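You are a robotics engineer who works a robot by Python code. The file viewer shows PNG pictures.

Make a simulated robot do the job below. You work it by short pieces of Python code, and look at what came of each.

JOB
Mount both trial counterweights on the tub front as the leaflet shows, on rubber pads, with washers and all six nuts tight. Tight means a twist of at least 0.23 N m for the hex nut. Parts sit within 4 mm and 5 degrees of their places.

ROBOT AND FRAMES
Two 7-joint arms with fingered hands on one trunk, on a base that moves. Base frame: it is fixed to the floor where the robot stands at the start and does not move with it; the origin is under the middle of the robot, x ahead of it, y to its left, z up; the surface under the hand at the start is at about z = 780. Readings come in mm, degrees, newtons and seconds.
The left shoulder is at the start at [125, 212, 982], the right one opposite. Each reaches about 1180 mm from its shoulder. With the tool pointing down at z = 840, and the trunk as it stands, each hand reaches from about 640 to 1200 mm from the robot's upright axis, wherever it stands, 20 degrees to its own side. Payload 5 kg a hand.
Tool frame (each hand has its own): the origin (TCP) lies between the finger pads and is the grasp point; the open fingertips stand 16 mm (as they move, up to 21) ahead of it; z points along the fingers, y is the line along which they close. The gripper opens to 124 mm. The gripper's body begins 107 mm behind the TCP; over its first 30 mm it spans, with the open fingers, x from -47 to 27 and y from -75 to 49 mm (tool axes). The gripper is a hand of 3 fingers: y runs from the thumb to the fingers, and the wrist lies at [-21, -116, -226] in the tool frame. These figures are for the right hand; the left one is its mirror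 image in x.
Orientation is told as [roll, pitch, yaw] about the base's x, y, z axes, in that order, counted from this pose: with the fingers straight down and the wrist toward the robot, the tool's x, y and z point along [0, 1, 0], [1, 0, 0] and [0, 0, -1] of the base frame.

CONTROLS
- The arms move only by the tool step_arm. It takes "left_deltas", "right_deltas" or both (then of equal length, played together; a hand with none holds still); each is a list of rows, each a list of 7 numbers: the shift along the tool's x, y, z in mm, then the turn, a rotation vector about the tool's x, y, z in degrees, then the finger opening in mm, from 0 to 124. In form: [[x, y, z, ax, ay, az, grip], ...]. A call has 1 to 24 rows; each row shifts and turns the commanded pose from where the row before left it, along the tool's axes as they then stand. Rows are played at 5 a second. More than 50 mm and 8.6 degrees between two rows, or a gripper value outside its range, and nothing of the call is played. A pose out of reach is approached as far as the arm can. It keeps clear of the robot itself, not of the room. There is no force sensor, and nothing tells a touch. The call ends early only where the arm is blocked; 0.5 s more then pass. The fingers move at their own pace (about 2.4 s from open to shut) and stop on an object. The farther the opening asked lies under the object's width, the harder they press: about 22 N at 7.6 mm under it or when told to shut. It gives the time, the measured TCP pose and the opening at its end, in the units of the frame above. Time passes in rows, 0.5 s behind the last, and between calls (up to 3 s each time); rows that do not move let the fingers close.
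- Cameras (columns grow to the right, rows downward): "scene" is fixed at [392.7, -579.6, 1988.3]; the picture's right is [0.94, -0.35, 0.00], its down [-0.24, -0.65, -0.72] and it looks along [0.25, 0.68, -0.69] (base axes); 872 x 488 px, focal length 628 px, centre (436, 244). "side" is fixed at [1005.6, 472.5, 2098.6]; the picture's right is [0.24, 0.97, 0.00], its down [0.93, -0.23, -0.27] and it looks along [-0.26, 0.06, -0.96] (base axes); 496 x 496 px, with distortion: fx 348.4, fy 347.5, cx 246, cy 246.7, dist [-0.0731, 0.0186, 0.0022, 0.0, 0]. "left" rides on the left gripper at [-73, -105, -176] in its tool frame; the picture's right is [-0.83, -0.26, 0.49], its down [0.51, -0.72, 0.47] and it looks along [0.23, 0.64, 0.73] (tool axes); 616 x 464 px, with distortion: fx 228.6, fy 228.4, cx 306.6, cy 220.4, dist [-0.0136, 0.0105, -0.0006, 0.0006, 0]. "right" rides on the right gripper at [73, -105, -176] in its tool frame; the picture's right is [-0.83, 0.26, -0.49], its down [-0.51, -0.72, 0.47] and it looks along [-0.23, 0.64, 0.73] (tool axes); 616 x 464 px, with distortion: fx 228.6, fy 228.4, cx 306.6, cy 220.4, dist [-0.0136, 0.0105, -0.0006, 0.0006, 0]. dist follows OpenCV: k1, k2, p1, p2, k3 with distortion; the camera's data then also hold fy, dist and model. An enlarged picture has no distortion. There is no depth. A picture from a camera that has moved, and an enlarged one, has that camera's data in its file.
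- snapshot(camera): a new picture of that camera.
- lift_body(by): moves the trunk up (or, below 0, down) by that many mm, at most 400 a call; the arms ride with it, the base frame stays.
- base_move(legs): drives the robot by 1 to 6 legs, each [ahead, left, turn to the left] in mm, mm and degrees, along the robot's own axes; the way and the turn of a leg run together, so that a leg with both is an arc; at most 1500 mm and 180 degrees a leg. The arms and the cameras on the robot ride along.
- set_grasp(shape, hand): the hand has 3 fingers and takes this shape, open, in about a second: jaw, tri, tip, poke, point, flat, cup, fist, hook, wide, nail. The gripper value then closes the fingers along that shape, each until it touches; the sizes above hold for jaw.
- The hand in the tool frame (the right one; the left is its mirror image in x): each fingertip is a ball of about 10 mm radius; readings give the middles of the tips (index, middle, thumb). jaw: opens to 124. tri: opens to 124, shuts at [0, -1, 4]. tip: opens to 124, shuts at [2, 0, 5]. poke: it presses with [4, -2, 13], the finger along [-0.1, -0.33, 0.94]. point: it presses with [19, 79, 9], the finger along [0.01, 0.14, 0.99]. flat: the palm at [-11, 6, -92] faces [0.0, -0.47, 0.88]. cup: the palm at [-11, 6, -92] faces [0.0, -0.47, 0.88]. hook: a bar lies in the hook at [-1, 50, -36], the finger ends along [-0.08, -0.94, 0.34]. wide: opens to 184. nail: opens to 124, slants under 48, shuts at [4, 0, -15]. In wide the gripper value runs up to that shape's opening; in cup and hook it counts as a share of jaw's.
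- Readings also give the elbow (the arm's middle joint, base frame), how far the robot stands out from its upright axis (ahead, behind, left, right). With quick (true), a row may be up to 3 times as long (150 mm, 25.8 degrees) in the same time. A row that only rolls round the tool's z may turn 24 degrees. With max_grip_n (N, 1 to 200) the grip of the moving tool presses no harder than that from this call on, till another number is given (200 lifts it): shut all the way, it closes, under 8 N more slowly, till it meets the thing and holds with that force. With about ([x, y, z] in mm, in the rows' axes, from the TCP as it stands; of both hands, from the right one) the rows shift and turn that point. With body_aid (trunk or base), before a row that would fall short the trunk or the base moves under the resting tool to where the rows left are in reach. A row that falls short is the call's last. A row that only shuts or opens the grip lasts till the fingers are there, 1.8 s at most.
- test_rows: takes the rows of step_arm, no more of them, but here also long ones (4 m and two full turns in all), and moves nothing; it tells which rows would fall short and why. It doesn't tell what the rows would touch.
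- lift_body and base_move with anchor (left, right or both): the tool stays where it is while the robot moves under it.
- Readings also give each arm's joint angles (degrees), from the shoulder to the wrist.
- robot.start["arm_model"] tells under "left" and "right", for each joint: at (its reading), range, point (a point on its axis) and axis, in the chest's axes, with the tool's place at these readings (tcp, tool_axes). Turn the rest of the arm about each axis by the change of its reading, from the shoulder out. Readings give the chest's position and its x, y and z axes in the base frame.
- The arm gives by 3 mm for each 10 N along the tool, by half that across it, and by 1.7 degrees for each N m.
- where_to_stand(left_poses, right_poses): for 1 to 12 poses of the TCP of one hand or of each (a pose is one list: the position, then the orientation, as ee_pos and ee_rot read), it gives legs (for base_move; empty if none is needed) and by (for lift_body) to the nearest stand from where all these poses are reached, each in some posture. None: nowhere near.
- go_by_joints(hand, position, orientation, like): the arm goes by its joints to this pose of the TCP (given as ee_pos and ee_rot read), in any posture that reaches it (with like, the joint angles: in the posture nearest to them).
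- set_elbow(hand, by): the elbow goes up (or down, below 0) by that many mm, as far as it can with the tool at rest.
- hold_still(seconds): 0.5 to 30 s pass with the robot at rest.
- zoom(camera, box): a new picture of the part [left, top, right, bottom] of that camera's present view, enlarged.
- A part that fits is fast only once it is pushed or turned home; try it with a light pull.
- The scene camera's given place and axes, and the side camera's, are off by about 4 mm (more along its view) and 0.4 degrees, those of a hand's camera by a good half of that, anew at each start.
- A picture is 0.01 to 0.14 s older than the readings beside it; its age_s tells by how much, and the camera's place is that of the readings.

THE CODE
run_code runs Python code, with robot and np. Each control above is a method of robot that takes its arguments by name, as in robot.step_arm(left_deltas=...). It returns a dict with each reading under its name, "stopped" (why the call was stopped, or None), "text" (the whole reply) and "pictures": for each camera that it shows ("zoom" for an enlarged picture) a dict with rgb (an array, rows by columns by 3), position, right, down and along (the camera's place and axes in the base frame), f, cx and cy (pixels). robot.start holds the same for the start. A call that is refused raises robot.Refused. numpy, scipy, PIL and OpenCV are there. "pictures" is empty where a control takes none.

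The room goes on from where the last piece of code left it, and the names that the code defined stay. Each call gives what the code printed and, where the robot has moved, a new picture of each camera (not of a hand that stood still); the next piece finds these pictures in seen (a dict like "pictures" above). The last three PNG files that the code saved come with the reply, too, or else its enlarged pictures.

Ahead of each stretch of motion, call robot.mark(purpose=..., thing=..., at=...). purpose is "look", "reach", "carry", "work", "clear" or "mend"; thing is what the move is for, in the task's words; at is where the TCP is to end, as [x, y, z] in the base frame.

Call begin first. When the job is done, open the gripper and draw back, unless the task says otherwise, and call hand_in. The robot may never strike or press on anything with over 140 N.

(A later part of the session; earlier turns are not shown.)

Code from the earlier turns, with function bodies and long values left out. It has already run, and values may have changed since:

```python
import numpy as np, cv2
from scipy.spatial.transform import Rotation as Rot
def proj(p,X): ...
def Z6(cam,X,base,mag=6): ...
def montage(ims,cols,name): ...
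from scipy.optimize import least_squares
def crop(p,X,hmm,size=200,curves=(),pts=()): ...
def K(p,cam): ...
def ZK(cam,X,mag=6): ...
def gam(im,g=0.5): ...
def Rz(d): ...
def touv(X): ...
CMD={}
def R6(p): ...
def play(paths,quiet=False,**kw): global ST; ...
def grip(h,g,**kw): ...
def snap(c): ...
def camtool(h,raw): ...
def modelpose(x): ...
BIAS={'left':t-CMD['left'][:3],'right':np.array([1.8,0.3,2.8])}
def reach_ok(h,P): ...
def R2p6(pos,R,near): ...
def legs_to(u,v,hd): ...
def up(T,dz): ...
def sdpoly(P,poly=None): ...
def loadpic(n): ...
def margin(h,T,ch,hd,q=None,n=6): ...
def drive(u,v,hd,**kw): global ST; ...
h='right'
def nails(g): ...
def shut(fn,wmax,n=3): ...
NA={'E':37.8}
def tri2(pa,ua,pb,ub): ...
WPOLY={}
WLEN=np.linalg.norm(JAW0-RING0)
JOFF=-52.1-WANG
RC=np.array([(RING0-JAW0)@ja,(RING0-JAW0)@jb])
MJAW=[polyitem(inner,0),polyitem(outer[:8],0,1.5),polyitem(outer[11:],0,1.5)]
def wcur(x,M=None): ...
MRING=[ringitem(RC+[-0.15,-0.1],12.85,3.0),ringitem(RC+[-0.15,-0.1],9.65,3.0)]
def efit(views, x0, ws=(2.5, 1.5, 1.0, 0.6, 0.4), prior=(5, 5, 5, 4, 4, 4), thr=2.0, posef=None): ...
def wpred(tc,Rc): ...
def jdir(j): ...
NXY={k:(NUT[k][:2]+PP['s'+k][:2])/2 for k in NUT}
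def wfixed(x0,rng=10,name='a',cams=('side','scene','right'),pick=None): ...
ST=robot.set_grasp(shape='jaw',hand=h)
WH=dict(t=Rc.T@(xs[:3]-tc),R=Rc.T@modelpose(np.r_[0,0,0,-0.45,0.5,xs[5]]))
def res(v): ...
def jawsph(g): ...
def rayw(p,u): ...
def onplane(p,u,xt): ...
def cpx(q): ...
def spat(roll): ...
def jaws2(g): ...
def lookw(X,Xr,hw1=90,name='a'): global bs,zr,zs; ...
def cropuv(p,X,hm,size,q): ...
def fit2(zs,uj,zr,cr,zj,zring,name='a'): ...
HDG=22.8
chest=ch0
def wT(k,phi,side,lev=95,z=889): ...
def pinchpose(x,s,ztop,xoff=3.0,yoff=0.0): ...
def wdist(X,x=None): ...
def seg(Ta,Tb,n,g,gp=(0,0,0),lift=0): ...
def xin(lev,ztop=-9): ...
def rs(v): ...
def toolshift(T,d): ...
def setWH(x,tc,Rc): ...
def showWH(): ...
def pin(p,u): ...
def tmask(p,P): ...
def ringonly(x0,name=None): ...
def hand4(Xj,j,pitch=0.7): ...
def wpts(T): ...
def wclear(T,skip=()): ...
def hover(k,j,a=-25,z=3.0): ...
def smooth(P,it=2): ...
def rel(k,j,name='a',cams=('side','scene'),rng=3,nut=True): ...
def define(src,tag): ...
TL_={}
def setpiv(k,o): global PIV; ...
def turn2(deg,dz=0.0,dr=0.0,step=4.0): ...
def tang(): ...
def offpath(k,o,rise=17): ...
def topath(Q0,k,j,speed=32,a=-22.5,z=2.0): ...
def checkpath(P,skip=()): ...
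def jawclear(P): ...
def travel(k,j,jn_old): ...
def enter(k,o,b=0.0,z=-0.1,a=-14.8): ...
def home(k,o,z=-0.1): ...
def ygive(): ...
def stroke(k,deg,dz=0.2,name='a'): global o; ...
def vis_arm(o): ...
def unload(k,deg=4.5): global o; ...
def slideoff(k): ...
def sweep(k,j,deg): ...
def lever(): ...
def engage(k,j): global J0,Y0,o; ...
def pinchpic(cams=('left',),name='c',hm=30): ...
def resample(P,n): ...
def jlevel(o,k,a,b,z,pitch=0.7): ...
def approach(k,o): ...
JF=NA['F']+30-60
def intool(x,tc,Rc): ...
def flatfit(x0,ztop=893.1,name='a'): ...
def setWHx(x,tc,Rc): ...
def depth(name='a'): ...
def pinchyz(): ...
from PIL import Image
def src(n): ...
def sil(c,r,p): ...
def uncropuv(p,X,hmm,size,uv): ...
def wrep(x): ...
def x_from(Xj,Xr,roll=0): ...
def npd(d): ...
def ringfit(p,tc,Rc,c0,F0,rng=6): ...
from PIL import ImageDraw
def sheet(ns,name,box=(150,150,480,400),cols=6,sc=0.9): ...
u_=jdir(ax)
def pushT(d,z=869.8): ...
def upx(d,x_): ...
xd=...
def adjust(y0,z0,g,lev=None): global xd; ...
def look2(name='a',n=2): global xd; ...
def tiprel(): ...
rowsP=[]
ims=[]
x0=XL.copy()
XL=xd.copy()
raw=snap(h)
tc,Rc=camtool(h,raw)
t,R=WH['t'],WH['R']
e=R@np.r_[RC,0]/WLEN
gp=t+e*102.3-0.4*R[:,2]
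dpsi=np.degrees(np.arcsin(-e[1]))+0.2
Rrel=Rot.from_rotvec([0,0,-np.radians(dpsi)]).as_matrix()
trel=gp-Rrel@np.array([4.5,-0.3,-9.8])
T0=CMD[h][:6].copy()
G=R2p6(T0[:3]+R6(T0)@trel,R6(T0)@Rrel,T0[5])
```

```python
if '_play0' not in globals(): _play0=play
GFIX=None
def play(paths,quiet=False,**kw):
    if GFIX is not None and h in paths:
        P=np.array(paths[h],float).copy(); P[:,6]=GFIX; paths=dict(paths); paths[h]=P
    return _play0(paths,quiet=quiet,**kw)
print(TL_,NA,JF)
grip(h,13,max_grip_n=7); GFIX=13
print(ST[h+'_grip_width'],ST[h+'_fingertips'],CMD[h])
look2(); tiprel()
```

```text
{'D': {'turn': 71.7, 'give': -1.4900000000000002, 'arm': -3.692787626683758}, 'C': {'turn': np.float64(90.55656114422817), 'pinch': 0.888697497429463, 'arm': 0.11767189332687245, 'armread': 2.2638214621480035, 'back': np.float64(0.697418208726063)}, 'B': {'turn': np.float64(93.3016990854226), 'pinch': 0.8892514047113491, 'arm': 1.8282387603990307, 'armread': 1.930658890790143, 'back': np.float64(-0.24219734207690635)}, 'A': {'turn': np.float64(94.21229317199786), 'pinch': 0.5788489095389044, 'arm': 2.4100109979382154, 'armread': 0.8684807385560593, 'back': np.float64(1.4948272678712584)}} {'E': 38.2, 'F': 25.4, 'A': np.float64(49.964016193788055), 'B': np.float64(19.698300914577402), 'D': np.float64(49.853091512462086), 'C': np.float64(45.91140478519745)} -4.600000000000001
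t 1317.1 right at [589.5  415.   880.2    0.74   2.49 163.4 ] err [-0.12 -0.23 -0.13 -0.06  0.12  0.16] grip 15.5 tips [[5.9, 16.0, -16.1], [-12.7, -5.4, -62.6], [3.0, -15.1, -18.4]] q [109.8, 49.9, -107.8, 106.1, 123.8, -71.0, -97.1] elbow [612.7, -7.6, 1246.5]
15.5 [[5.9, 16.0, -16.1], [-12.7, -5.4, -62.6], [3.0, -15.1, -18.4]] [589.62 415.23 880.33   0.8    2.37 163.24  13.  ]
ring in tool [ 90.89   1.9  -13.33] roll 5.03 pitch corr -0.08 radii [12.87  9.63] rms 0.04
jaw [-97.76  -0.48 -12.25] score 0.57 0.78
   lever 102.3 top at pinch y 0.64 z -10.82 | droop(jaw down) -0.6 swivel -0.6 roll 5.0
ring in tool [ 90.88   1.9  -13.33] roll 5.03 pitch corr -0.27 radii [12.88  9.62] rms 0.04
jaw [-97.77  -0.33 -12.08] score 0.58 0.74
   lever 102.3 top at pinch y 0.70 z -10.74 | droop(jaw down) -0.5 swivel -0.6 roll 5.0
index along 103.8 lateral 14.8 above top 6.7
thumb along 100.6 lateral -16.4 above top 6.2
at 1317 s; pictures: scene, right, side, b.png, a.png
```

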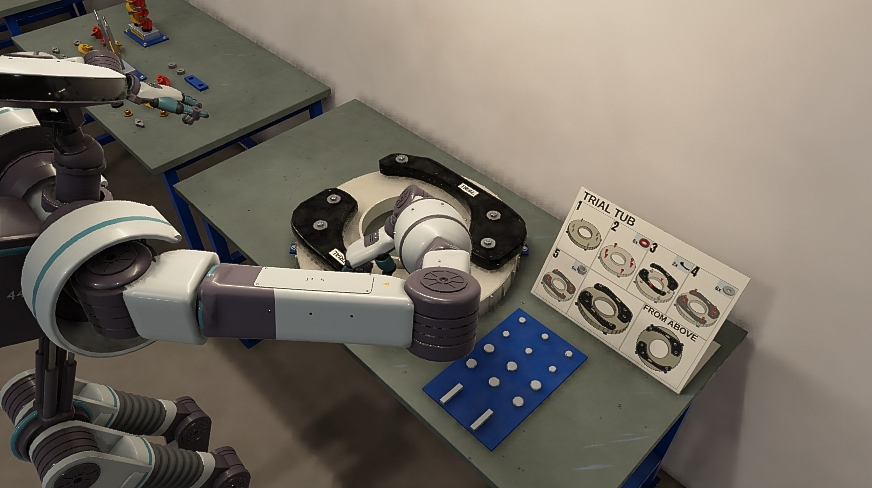

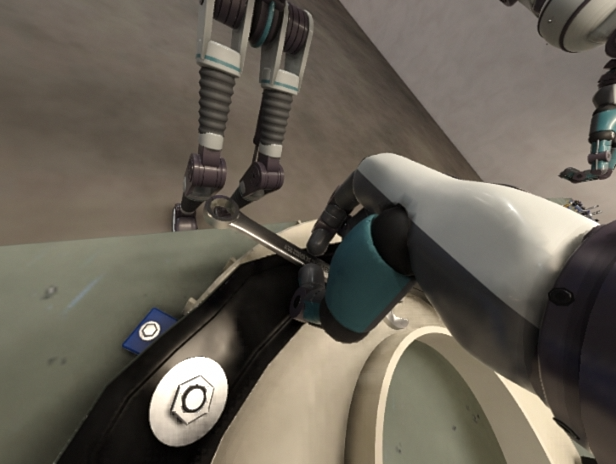

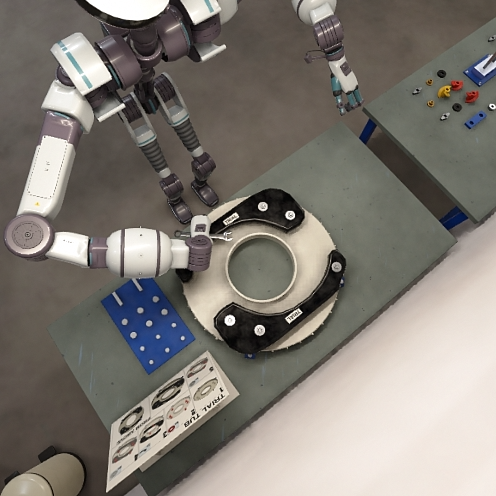

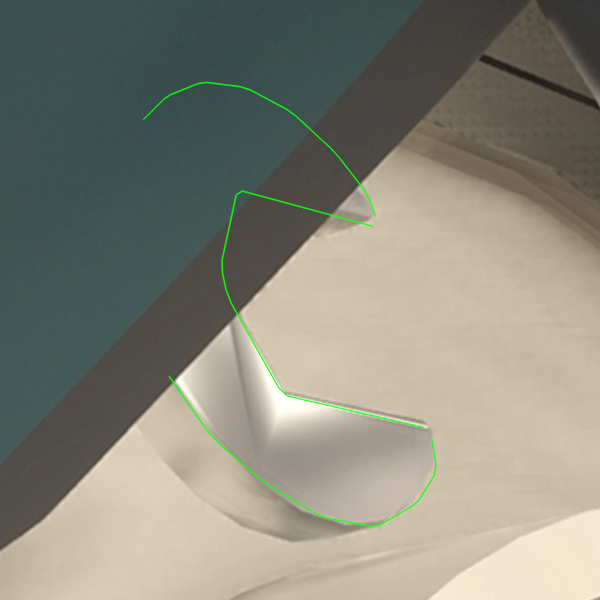

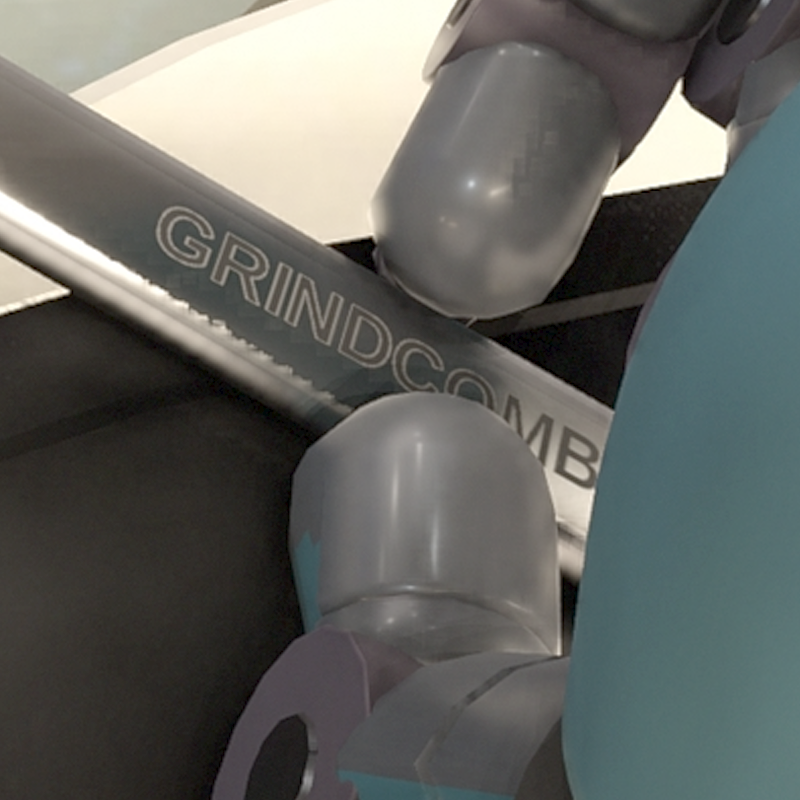

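```python
T0=CMD[h][:6].copy(); robot.mark(purpose='carry',thing='wrench',at=[float(v) for v in up(T0,6)[:3].round(0)])
play({h:np.array([np.r_[up(T0,d),13] for d in (0,2,4.5,6)])})
look2(); tiprel()
```

```text
t 1318.2 right at [589.1  413.4  884.4    0.84   2.46 163.4 ] err [-0.52 -1.83 -1.93  0.04  0.09  0.16] grip 11.7 tips [[5.5, 16.1, -13.9], [-12.7, -3.5, -63.7], [2.7, -17.0, -17.2]] q [110.0, 50.2, -107.5, 106.5, 123.8, -71.2, -96.8] elbow [611.0, -6.8, 1248.2]
ring in tool [  72.69 -104.59 -174.68] roll 3.68 pitch corr -0.00 radii [11.25 11.25] rms 0.00
Traceback (most recent call last):
  File "code497", line 3, in <module>
    look2(); tiprel()
    ~~~~~^^
  File "code488", line 3, in look2
    for i in range(n): xd=depth(name='b')
                          ~~~~~^^^^^^^^^^
  File "code445", line 5, in depth
    p=K(Z6(h,x0[:3],K(snap(h),h),6),h); p['cam']=h; best=None; v=x0[:3]-p['position']; v/=np.linalg.norm(v); e1=np.cross(v,[0,0,1]); e1/=np.linalg.norm(e1); e2=np.cross(v,e1); g=grads(p,2.0)
  File "code9", line 2, in K
    def K(p,cam): return corr(p,CC[cam])
                         ~~~~^^^^^^^^^^^
TypeError: 'NoneType' object is not subscriptable
at 1318 s; pictures: scene, right, side, 4908_zoom.png
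```

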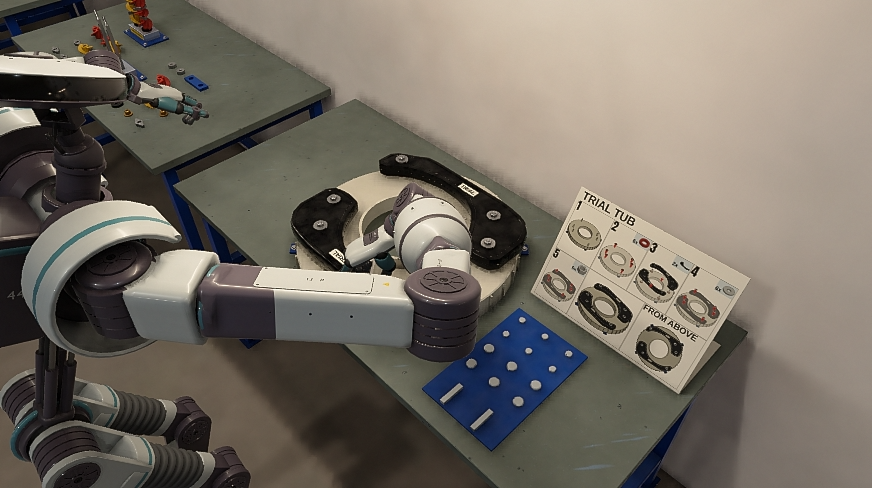

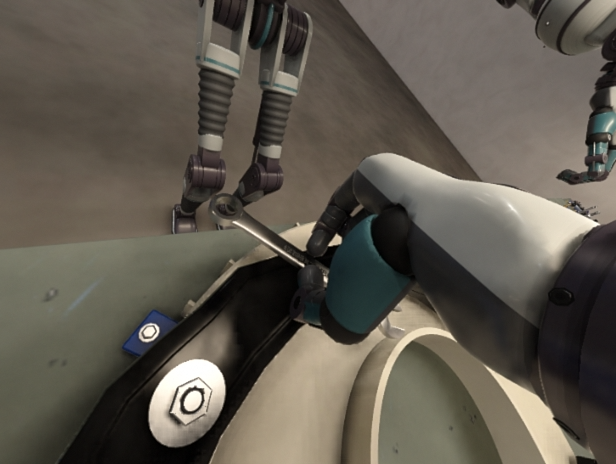

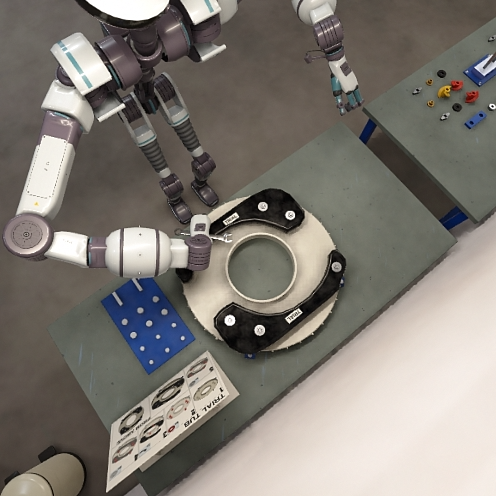

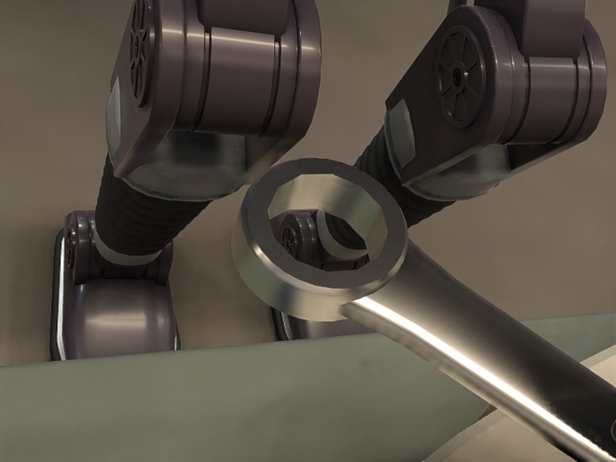

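```python
raw=snap(h); tc,Rc=camtool(h,raw)
Xrg=tc+Rc@[89,2,-16]; pr_=K(Z6(h,Xrg,K(raw,h),5),h); Xjw=tc+Rc@[-99,0,0]; pj_=K(Z6(h,Xjw,K(snap(h),h),5),h); pj_['cam']=h; zsj=ZK('side',Xjw,6); zsr=ZK('side',Xrg,6)
montage([gam(pr_['rgb'],0.7),gam(pj_['rgb'],0.8),gam(crop(zsj,Xjw,40,460,[])[0],0.8)],3,'a')
Xc=tc+Rc@[5,-3,-10]; z=K(Z6(h,Xc,K(snap(h),h),5),h)
Image.fromarray(gam(crop(z,Xc,35,800,[])[0],0.6)).save('b.png')
```

```text
at 1318 s; pictures: a.png, b.png
```

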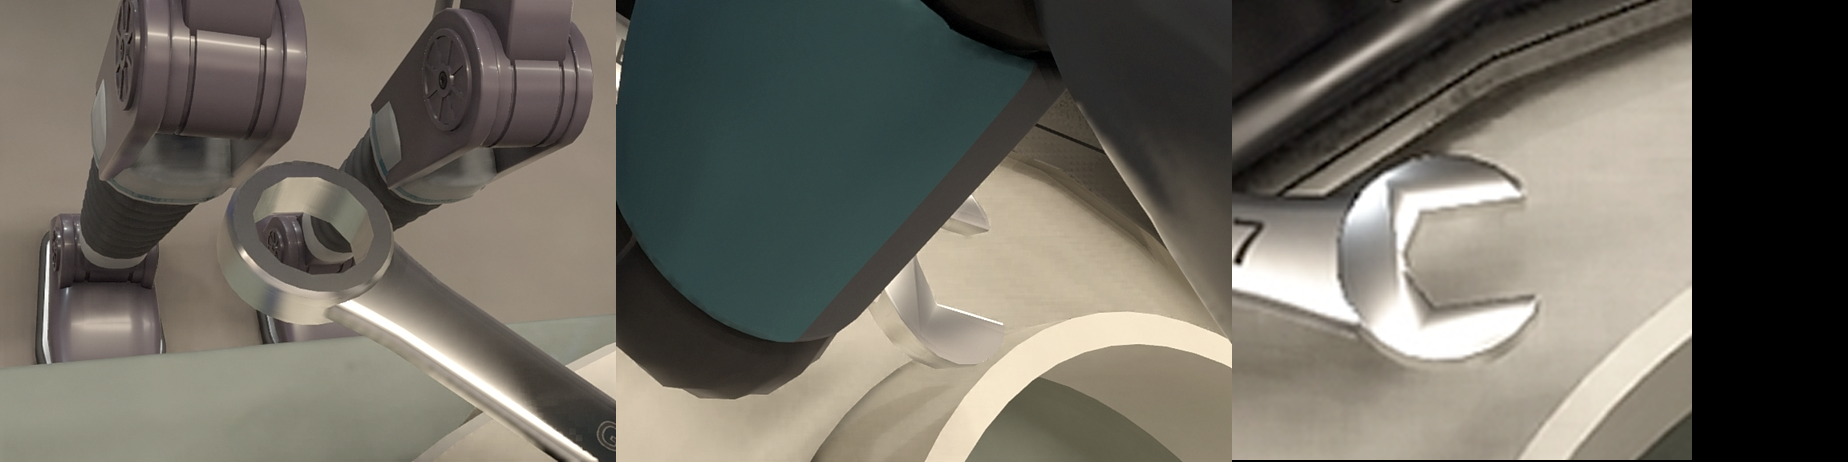

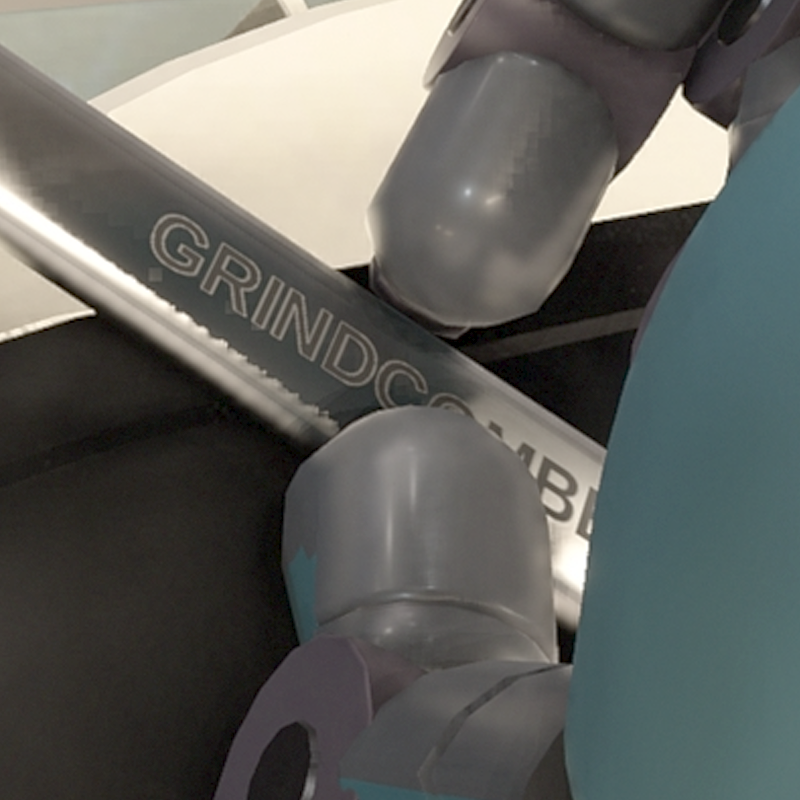

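```python
def fitall(ur,uj,rolls=(-5,2,9)):
    Xj,e=tri2(pj_,uj,zsj,cropuv(zsj,Xjw,40,460,(1462-1232,258))); rr=rayw(pr_,ur)
    f=least_squares(lambda f:np.linalg.norm(pr_['position']+f[0]*rr-Xj)-WLEN,[190.]).x[0]; Xr0=pr_['position']+f*rr; best=[]
    for roll in rolls:
        x,fr,info=efit([(pj_,MJAW,0.25,tmask),(pr_,MRING,0.2,None),(zsj,MJAW,0.4,None)],x_from(Xj,Xr0,roll),ws=(2.5,2.0,1.5,1,0.7,0.5),prior=(3,3,3,8,8,3)); best.append((fr,x)); print(roll,round(fr,2),x.round(1))
    return max(best,key=lambda b:b[0])[1]
x=fitall((314,221),(950-616,268)); setWH(x,tc,Rc); showWH(); tiprel(); print(WH['t'],WH['t']+WH['R']@np.r_[RC,3])
Xr=x[:3]+modelpose(x)@np.r_[RC,3]
montage([gam(crop(zsj,x[:3],30,550,wcur(x))[0],0.7),gam(crop(pj_,x[:3],30,550,wcur(x))[0],0.7),gam(crop(pr_,Xr,25,550,wcur(x))[0],0.7)],3,'a')
R=modelpose(x)
for s in (86,110,130,140,150,160):
    c=x[:3]+R@np.r_[RC*(1-s/WLEN),-5.4]; print(s,c[2].round(1),sdpoly(c[None,:2],WPOLY['near']).round(1))
```

```text
-5 0.78 [625.3 505.9 893.2   1.5   1.7  82.1]
2 0.77 [625.3 505.9 893.2   1.5   1.7  82.1]
9 0.78 [625.3 505.9 893.2   1.5   1.7  82.1]
   lever 103.3 top at pinch y 0.99 z -6.19 | droop(jaw down) -0.8 swivel -5.3 roll 0.6
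index along 105.6 lateral 14.9 above top 7.9
thumb along 99.7 lateral -17.8 above top 10.8
[-98.37  -8.54  -8.06] [89.48  8.9  -8.38]
86 886.4 [-10.1]
110 886.7 [-22.6]
130 887.0 [-5.7]
140 887.1 [1.9]
150 887.3 [8.6]
160 887.4 [15.2]
at 1318 s; pictures: a.png
```

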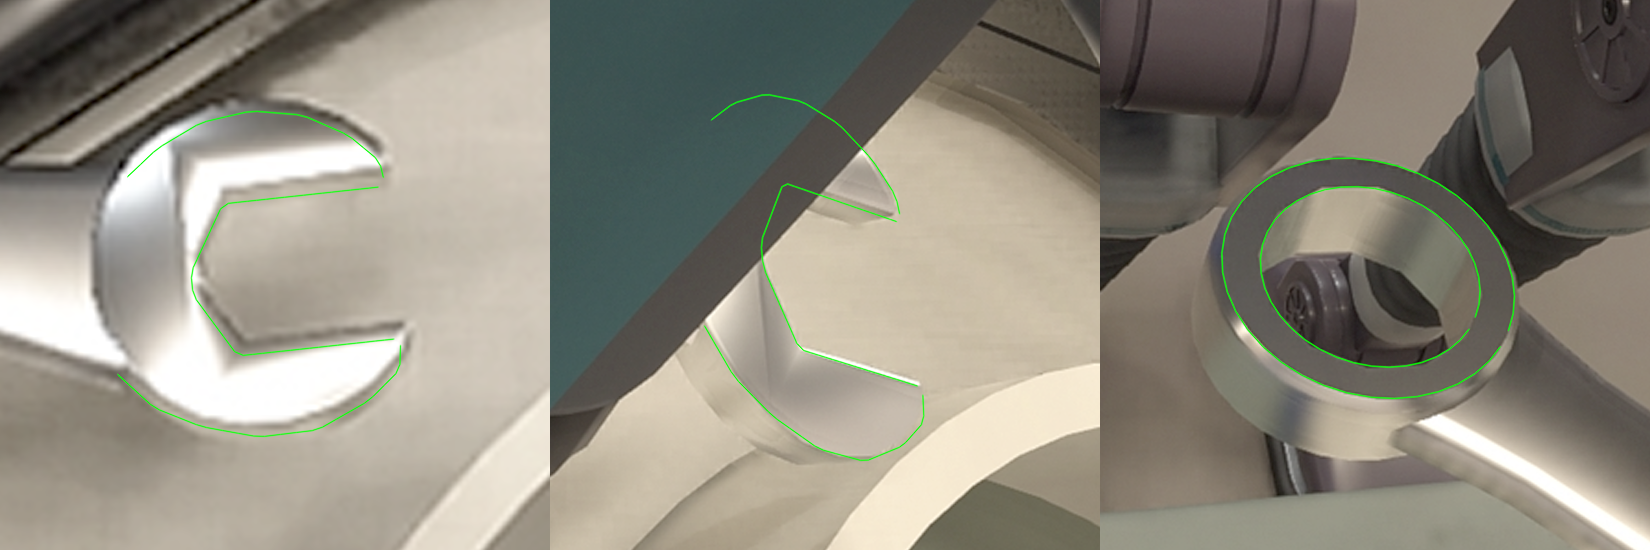

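```python
XW=x.copy(); GFIX=None
define('''
def ringgrip(Xr,axis,pitch=0.0,lean=3.0,loc=(4.3,-0.3,-15.3)):
    # hand pose with the middle of the ring at loc; pitch is jaw-up
    a=np.radians(axis); side=np.r_[-np.sin(a),np.cos(a),0]
    R=Rot.from_rotvec(-np.radians(pitch)*side).as_matrix()@R6(np.r_[0,0,0,0,0,axis+90])@Rot.from_rotvec([-np.radians(lean),0,0]).as_matrix()
    T=R2p6(np.array(Xr,float)-R@np.array(loc),R,axis+90); T[:3]-=BIAS[h]; return T
''','ringgrip')
Rw=modelpose(XW); Xrc=XW[:3]+Rw@np.r_[RC,3-5.45]; ax=XW[5]-JOFF; print(Xrc.round(1),ax)
G=ringgrip(Xrc,ax,0,1.0); print(G.round(1),margin(h,G,chest,HDG)[0], (R6(G)[:,0]).round(2))
F=np.r_[NXY['F'],0]
def ring_at(a,j,z): 
    c=F+a*jdir(j)-WLEN*jdir(j-JOFF); c[2]=z; return c
for a in (-42,-22,-2):
    T=ringgrip(ring_at(a,JF,880),JF-JOFF,4.5); print(a,T.round(1),margin(h,T,chest,HDG)[0])
for d in range(0,111,15):
    T=ringgrip(ring_at(-2,JF-d,902),JF-d-JOFF,-2); R=R6(T)
    B=np.array([T[:3]+BIAS[h]+R@np.array(n[:3]) for n in nails(25)]); rr=np.array([n[3] for n in nails(25)])
    print(d,T.round(0),margin(h,T,chest,HDG)[0],'lowest %.1f'%(B[:,2]-rr).min(),'sd %.0f'%sdpoly(B[[0,6],:2],WPOLY['near']).min(),'to A %.0f'%np.linalg.norm(B[:,:2]-NXY['A'],axis=1).min())
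for c,a in (((690,400,1095),-109),((720,200,1120),-88),((752,-15,1000),-66.3),((700,105,930),-66.3),((670,173,798),-66.3)):
    T=ringgrip(c,a); print(T.round(0),margin(h,T,chest,HDG)[0])
```

```text
[554.4 331.1 888.2] 67.96095794053753
[556.1 335.  872.4   0.4   0.9 158. ] 40 [-0.38 -0.93 -0.  ]
-42 [467.9 398.7 864.6   1.4  -5.2  71.3] -29
-22 [487.8 397.1 864.6   1.4  -5.2  71.3] -12
-2 [507.7 395.5 864.6   1.4  -5.2  71.3] 4
0 [506. 396. 886.   3.   1.  71.] 6 lowest 890.4 sd 57 to A 207
15 [528. 440. 886.   4.  -0.  56.] 7 lowest 890.4 sd 15 to A 172
30 [560. 476. 886.   3.  -1.  41.] 13 lowest 890.4 sd -17 to A 159
45 [601. 503. 886.   3.  -2.  26.] 24 lowest 890.4 sd -15 to A 167
60 [647. 519. 886.   3.  -3.  11.] 26 lowest 890.4 sd 34 to A 162
75 [696. 522. 886.   2.  -3.  -4.] 22 lowest 890.4 sd 83 to A 171
90 [744. 512. 886.   1.  -3. -19.] 20 lowest 890.4 sd 129 to A 201
105 [787. 490. 886.  -0.  -4. -34.] 20 lowest 890.4 sd 153 to A 245
[ 690.  395. 1079.   -1.   -3.  -19.] 22
[ 722.  195. 1104.    0.   -3.    2.] 20
[755. -19. 984.   1.  -3.  24.] 40
[703. 101. 914.   1.  -3.  24.] 33
[673. 169. 782.   1.  -3.  24.] 38
at 1318 s; pictures: none, as the robot has not moved
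```

```python
keys=[G]+[ringgrip(ring_at(a,JF,880),JF-JOFF,4.5) for a in (-42,-2)]+[ringgrip(ring_at(-2,JF-d,902),JF-d-JOFF,-2) for d in (30,75,105)]+[ringgrip(c,a) for c,a in (((690,400,1095),-109),((752,-15,1000),-66.3),((670,173,798),-66.3))]
ch0=(np.array(ST['chest position']),np.array(ST['chest axes']).T)
for dx,dy in ((0,0),(-60,0),(-90,0),(-120,0),(-62,-60),(-100,-60),(-90,50)):
    sh=Rz(HDG)@[dx,dy,0]; ch=(ch0[0]+sh,ch0[1])
    print(dx,dy,[margin(h,T,ch,HDG)[0] for T in keys])
print(ST['robot x, y, heading'], CMD['left'].round(0))
```

```text
0 0 [40, -30, 3, 13, 21, 20, 22, 40, 38]
-60 0 [37, 9, 18, 28, 24, 20, 21, 48, 50]
-90 0 [35, 16, 25, 36, 26, 21, 21, 51, 57]
-120 0 [33, 23, 33, 45, 28, 21, 21, 55, 59]
-62 -60 [39, 10, 18, 32, 23, 20, 23, 49, 44]
-100 -60 [37, 19, 28, 42, 24, 20, 22, 54, 53]
-90 50 [33, 17, 27, 36, 28, 21, 20, 51, 58]
[36.2, 356.7, 22.8] [ 237. 1016. 1022.    0.    0.   35.  124.]
at 1318 s; pictures: none, as the robot has not moved
```

```python
T0=CMD[h][:6].copy()
robot.mark(purpose='mend',thing='wrench',at=[float(v) for v in up(T0,40)[:3].round(0)])
grip(h,30,max_grip_n=200)
play({h:np.array([np.r_[up(T0,d),g] for d,g in ((0,30),(8,30),(22,42),(34,42),(40,42))])})
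bx,by,bh=ST['robot x, y, heading']; nb=np.array([bx,by,0])+Rz(bh)@[-90,0,0]; uv_=touv(nb); print(uv_)
robot.mark(purpose='reach',thing='wrench',at=[float(v) for v in (up(T0,40)[:3]+Rz(bh)@[-90,0,0]).round(0)])
print(legs_to(*np.ravel(uv_)[:2],bh))
drive(*np.ravel(uv_)[:2],bh)
HDG=ST['robot x, y, heading'][2]; chest=(np.array(ST['chest position']),np.array(ST['chest axes']).T); print(chest[0],HDG)
x,tc,Rc=wfixed(XW,rng=8); wrep(x)
```

```text
t 1319.1 right at [589.   413.4  884.6    0.84   2.46 163.4 ] err [-0.62 -1.83 -1.73  0.04  0.09  0.16] grip 29.7 tips [[3.9, 24.9, -14.3], [-12.5, -3.6, -57.3], [2.9, -24.3, -16.1]] q [110.0, 50.2, -107.5, 106.5, 123.8, -71.2, -96.8] elbow [610.4, -6.1, 1253.0]
t 1320.4 right at [589.9  412.8  928.8    0.96   2.53 163.4 ] err [ 0.28 -2.43  2.47  0.16  0.16  0.16] grip 41.7 tips [[2.9, 31.3, -14.0], [-12.5, -3.6, -57.3], [3.2, -32.1, -16.4]] q [113.7, 51.4, -106.4, 108.4, 126.0, -73.6, -94.8] elbow [611.1, -15.6, 1269.2]
[ 87.72 313.14]
[[-90.0, 0.0, 0.0]]
None [-46.3, 323.7, 22.8]
sync left [ 153.5   981.37 1020.92    0.11   -0.     34.81] was [ 154.24  982.98 1022.01    0.01    0.15   34.52] rms 0.39
sync right [507.21 380.54 927.09   0.85   2.47 163.52] was [507.02 382.23 926.33   0.8    2.37 163.24] rms 0.36
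[  -5.   338.  1286.2] 22.8
   side jaw 0.88 [-0.5  0.   0.2]
   side ring 0.3 [ 5.3  6.4 -2.7]
   scene jaw 0.23 [-8.   0.7 -1.1]
   scene ring 0.23 [-1.  -5.6 -4.8]
   right jaw 0.64 [-0.1 -1.  -1.1]
   right ring 0.93 [ 1.1  0.2 -0.2]
wrench [624.86 506.76 890.73  -0.58  -2.16  82.65] ring [555.55 331.3  892.88] fit 0.67 in tool jaw [-155.1  -78.8   32.6] ring [ 32.8 -62.3  31.3]
roll 2.2 pitch 0.3 axis 68.5
70 [884.2 884.4 884.6] [ 4.4  0.1 -4.2] top in tool [-36.9 -68.6  34. ]
76 [884.2 884.4 884.7] [ 0.3 -4.  -8.3] top in tool [-42.9 -69.1  34. ]
82 [884.2 884.5 884.7] [ -3.9  -8.2 -12.5] top in tool [-48.9 -69.6  33.9]
88 [884.3 884.5 884.7] [ -8.1 -12.4 -16.7] top in tool [-54.9 -70.1  33.9]
94 [884.3 884.5 884.7] [-12.2 -16.5 -20.9] top in tool [-60.8 -70.7  33.8]
100 [884.3 884.5 884.8] [-16.4 -20.7 -25. ] top in tool [-66.8 -71.2  33.8]
106 [884.3 884.6 884.8] [-20.6 -24.9 -22. ] top in tool [-72.8 -71.7  33.7]
112 [884.4 884.6 884.8] [-23.4 -20.2 -17. ] top in tool [-78.8 -72.2  33.7]
118 [884.4 884.6 884.9] [-18.4 -15.1 -11.9] top in tool [-84.8 -72.7  33.6]
124 [884.4 884.6 884.9] [-13.3 -10.1  -6.9] top in tool [-90.7 -73.2  33.6]
at 1322 s; pictures: scene, right, left, side, a.png
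```

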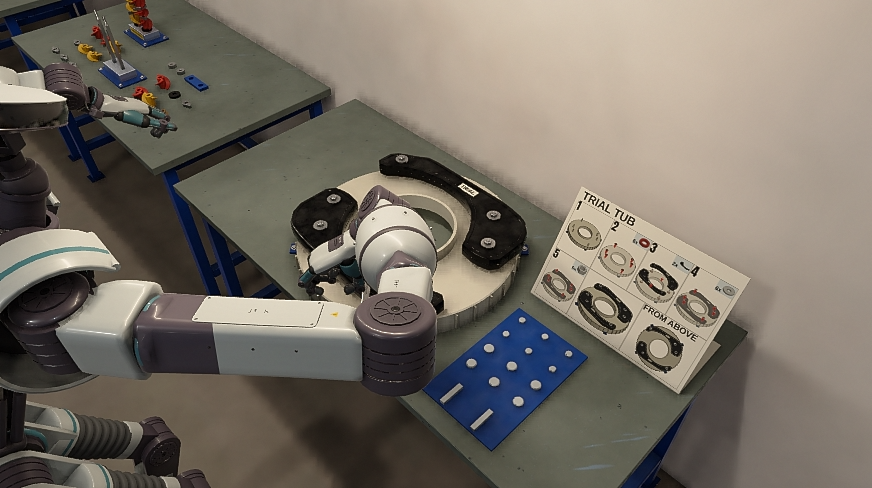

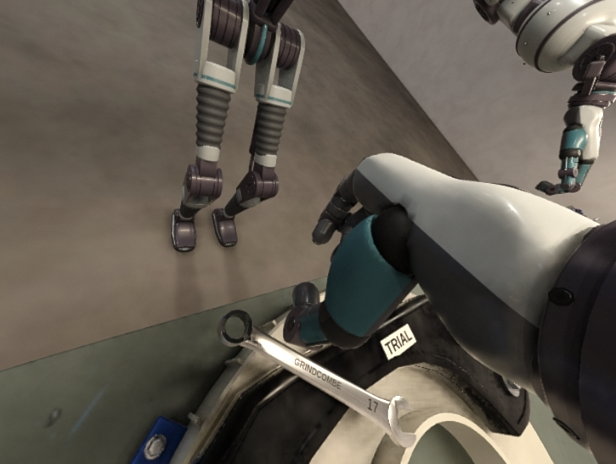

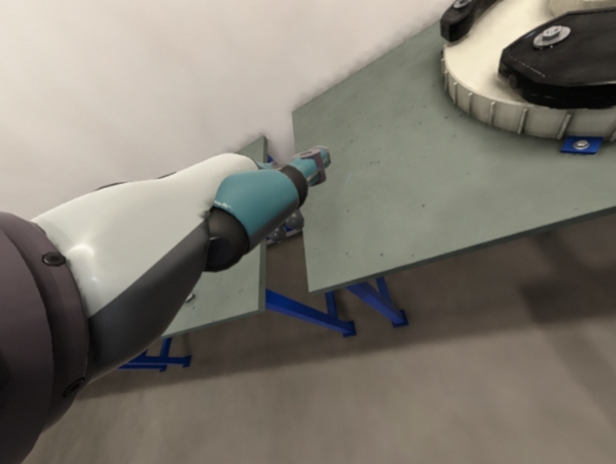

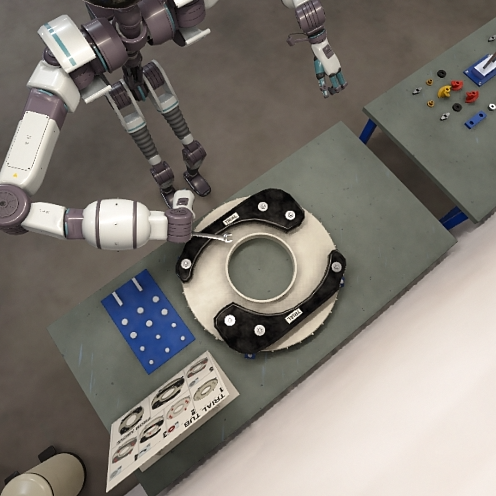

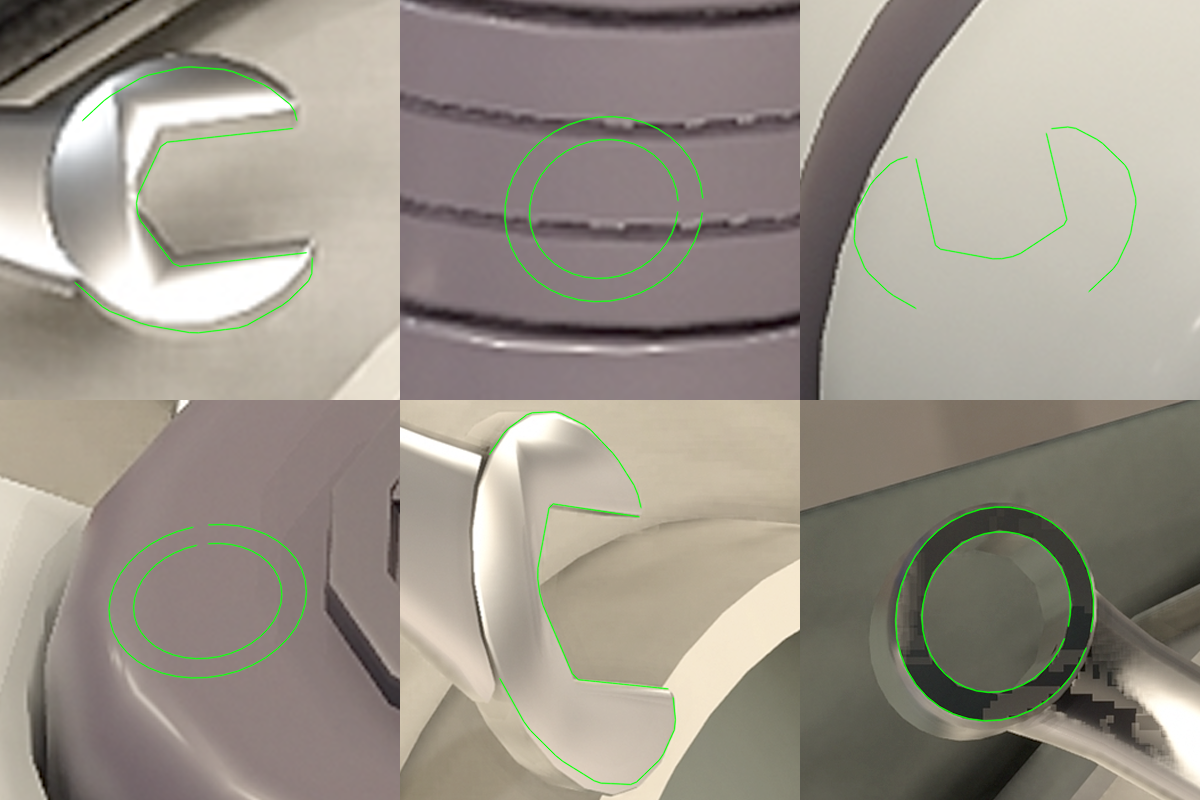

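```python
XW=x.copy(); Xrc=np.array([555.2,331.2,887.9]); G=ringgrip(Xrc,68.3,0,1.0); R=R6(G)
B=np.array([G[:3]+BIAS[h]+R@np.array(n[:3]) for n in nails(42)]); print(sdpoly(B[[0,1,2,6],:2],WPOLY['near']).round(1),B[[0,1,2,6],2].round(1))
P=np.vstack([seg(CMD[h],up(G,26),5,42,gp=(4,-2,-9),lift=6),[np.r_[up(G,d),42] for d in (15,6,1.5,0)]]); P=smooth(P,1); reach_ok(h,P)
robot.mark(purpose='reach',thing='wrench',at=[float(v) for v in G[:3].round(0)])
play({h:P})
raw=snap(h); tc,Rc=camtool(h,raw); Xc=tc+Rc@[4,0,-20]; z=K(Z6(h,Xc,K(raw,h),5),h)
Image.fromarray(gam(crop(z,Xc,35,800,wcur(XW))[0],0.6)).save('b.png')
x,tc,Rc=wfixed(XW,rng=5,cams=('side','right'))
```

```text
[37.3 31.6 29.  71.8] [887.  890.8 895.5 887.2]
t 1324.2 right at [555.7  335.   871.     0.46   0.89 158.3 ] err [-1.16 -0.1  -1.11  0.09 -0.04 -0.  ] grip 41.7 tips [[2.9, 31.3, -14.0], [-12.5, -3.6, -57.3], [3.2, -32.1, -16.4]] q [109.8, 54.4, -107.9, 102.4, 123.3, -72.0, -99.7] elbow [515.8, -73.5, 1249.4]
   side jaw 0.87 [-1.  -0.9  0.3]
   side ring 0.28 [ 1.   4.5 -0.9]
   right jaw 0.38 [ 0.  -0.2 -0.4]
   right ring 0.96 [-0.4 -0.3  0. ]
wrench [622.49 506.65 890.32  -0.98  -2.2   83.5 ] ring [555.76 330.21 893.78] fit 0.87 in tool jaw [-184.2    2.   -19.3] ring [  4.4  -1.  -23. ]
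at 1324 s; pictures: scene, right, side, b.png, a.png
```

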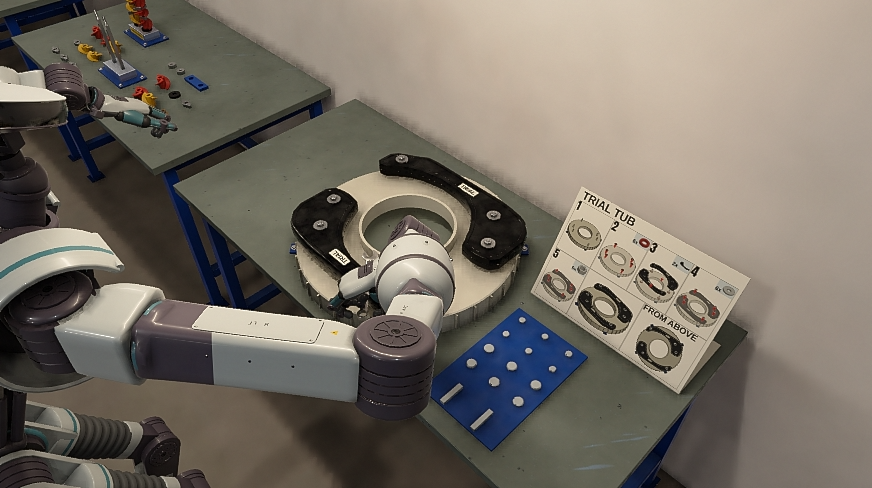

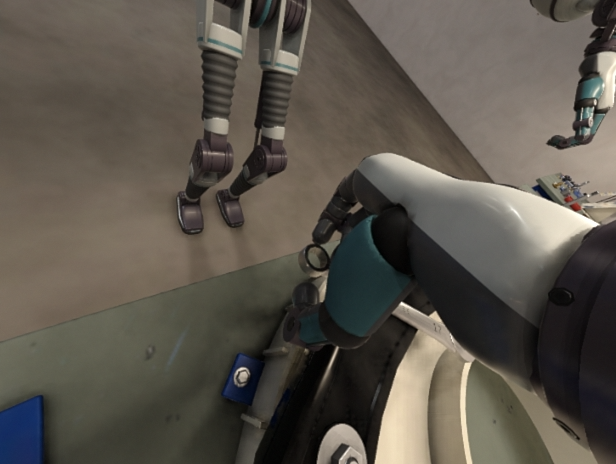

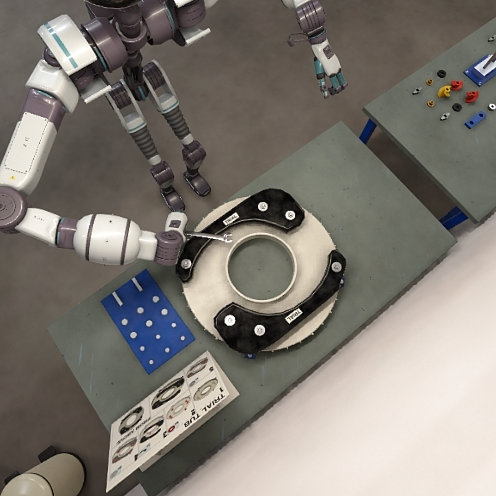

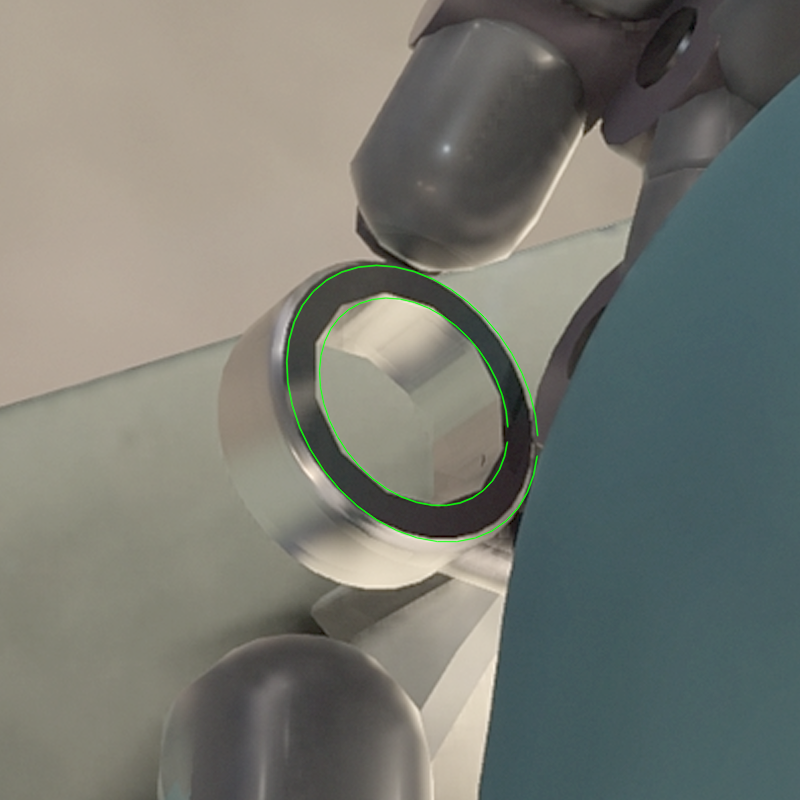

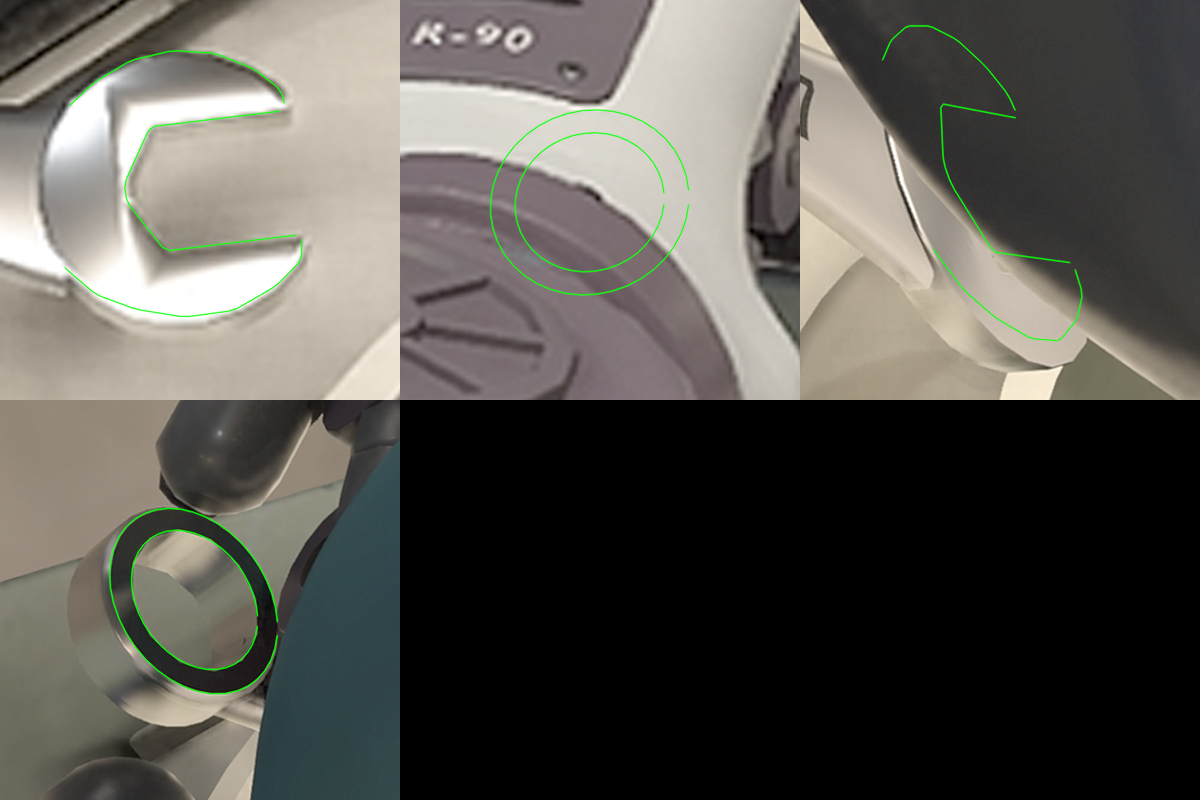

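```python
raw=snap(h); tc,Rc=camtool(h,raw); z=K(Z6(h,tc+Rc@[4,0,-20],K(raw,h),6),h)
for k_ in range(2):
    c,F,rms,s=ringfit(z,tc,Rc,np.array([4.4,-1,-22.]),Rc.T@modelpose(XW)@Rz(np.degrees(np.arctan2(RC[1],RC[0])))@Rz(-np.degrees(np.arctan2(RC[1],RC[0]))),rng=3); print(c.round(2),'roll %.1f droop %.1f'%(np.degrees(np.arcsin(F[1,2])),np.degrees(np.arcsin(-F[2,0]))),rms,s)
im=Image.fromarray(raw['rgb']).resize((1232,928),Image.LANCZOS); dr=ImageDraw.Draw(im); rw=K(raw,h)
for dp,col in ((0,'red'),(10,'yellow'),(18,'lime'),(26,'cyan')):
    Rd=Rot.from_rotvec([0,np.radians(dp),0]).as_matrix()
    for L_ in (188.6,213.6):
        Q=np.array([[-L_+19*np.cos(t),19*np.sin(t),-3] for t in np.linspace(0,2*np.pi,24)])@Rd.T+[4.3,0,-15.3]
        u=proj(rw,tc+Q@Rc.T)*2; dr.line([tuple(q) for q in u],fill=col)
    print(dp,Q[0].round(0))
im.crop((600,450,1232,928)).save('a.png')
```

```text
[  3.74  -0.08 -21.36] roll 2.9 droop 0.1 0.049030885480629394 0.9692747734765856
[  3.74  -0.08 -21.36] roll 2.9 droop 0.1 0.049030885480629394 0.9692747734765856
0 [-190.    0.  -18.]
10 [-188.    0.   16.]
18 [-182.    0.   42.]
26 [-172.    0.   67.]
at 1324 s; pictures: a.png
```

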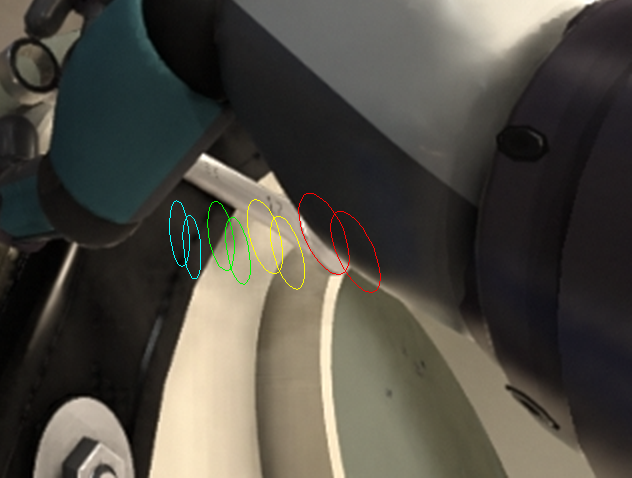

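```python
T0=CMD[h][:6].copy(); R0h=R6(T0); cm=np.array([3.74,-0.08,-21.36+5.45])
Rrel=Rot.from_rotvec([0,np.radians(-10),0]).as_matrix(); print((R0h@Rrel)[:,0].round(2))
loc=np.array([4.0,-0.2,-15.7]); G=R2p6(T0[:3]+R0h@(cm-Rrel@loc),R0h@Rrel,T0[5]); print(G.round(1))
assert (R0h@Rrel)[2,0]<-0.1   # the jaw's side of the hand goes up
robot.mark(purpose='reach',thing='wrench',at=[float(v) for v in G[:3].round(0)])
play({h:seg(T0,G,3,33,gp=cm)})
w=shut(7,30,n=1)
WH['R']=Rrel.T@F@Rz(-np.degrees(np.arctan2(RC[1],RC[0]))); WH['t']=loc+5.45*WH['R'][:,2]-WH['R']@np.r_[RC,3]
raw=snap(h); tc,Rc=camtool(h,raw); x0=wpred(tc,Rc); print(x0.round(1))
Xc=tc+Rc@[4,0,-20]; z=K(Z6(h,Xc,K(raw,h),5),h)
Image.fromarray(gam(crop(z,Xc,35,800,wcur(x0))[0],0.6)).save('b.png')
x,tc,Rc=wfixed(x0,rng=5,cams=('side','right'))
```

```text
[-0.37 -0.91 -0.17]
[557.9 337.9 873.3   9.7  -2.8 158.2]
t 1325.3 right at [557.6  337.4  873.8    9.76  -2.8  158.31] err [-0.25 -0.46  0.55  0.1  -0.02  0.1 ] grip 30.6 tips [[4.0, 23.6, -15.1], [-12.5, -3.6, -57.3], [3.3, -25.5, -17.7]] q [107.6, 59.2, -105.1, 105.9, 123.0, -66.0, -106.0] elbow [495.9, -106.8, 1242.0]
width 10.8 [[6.6, 11.8, -14.3], [-12.5, -3.1, -56.1], [3.1, -18.6, -16.1]]
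[624.8 506.8 890.   -0.7  -1.7  82.6]
   side jaw 0.23 [-4.2 -4.6  1.2]
   side ring 0.53 [-1.3  4.3  0. ]
   right jaw 0.16 [ 3.5 -2.  -4.1]
   right ring 0.34 [-3.8  2.   3.6]
wrench [624.78 506.82 889.97  -0.74  -1.68  82.56] ring [555.18 331.48 893.19] fit 0.00 in tool jaw [-182.1    0.3   15.1] ring [  3.    0.1 -21.1]
at 1327 s; pictures: scene, right, side, b.png, a.png
```

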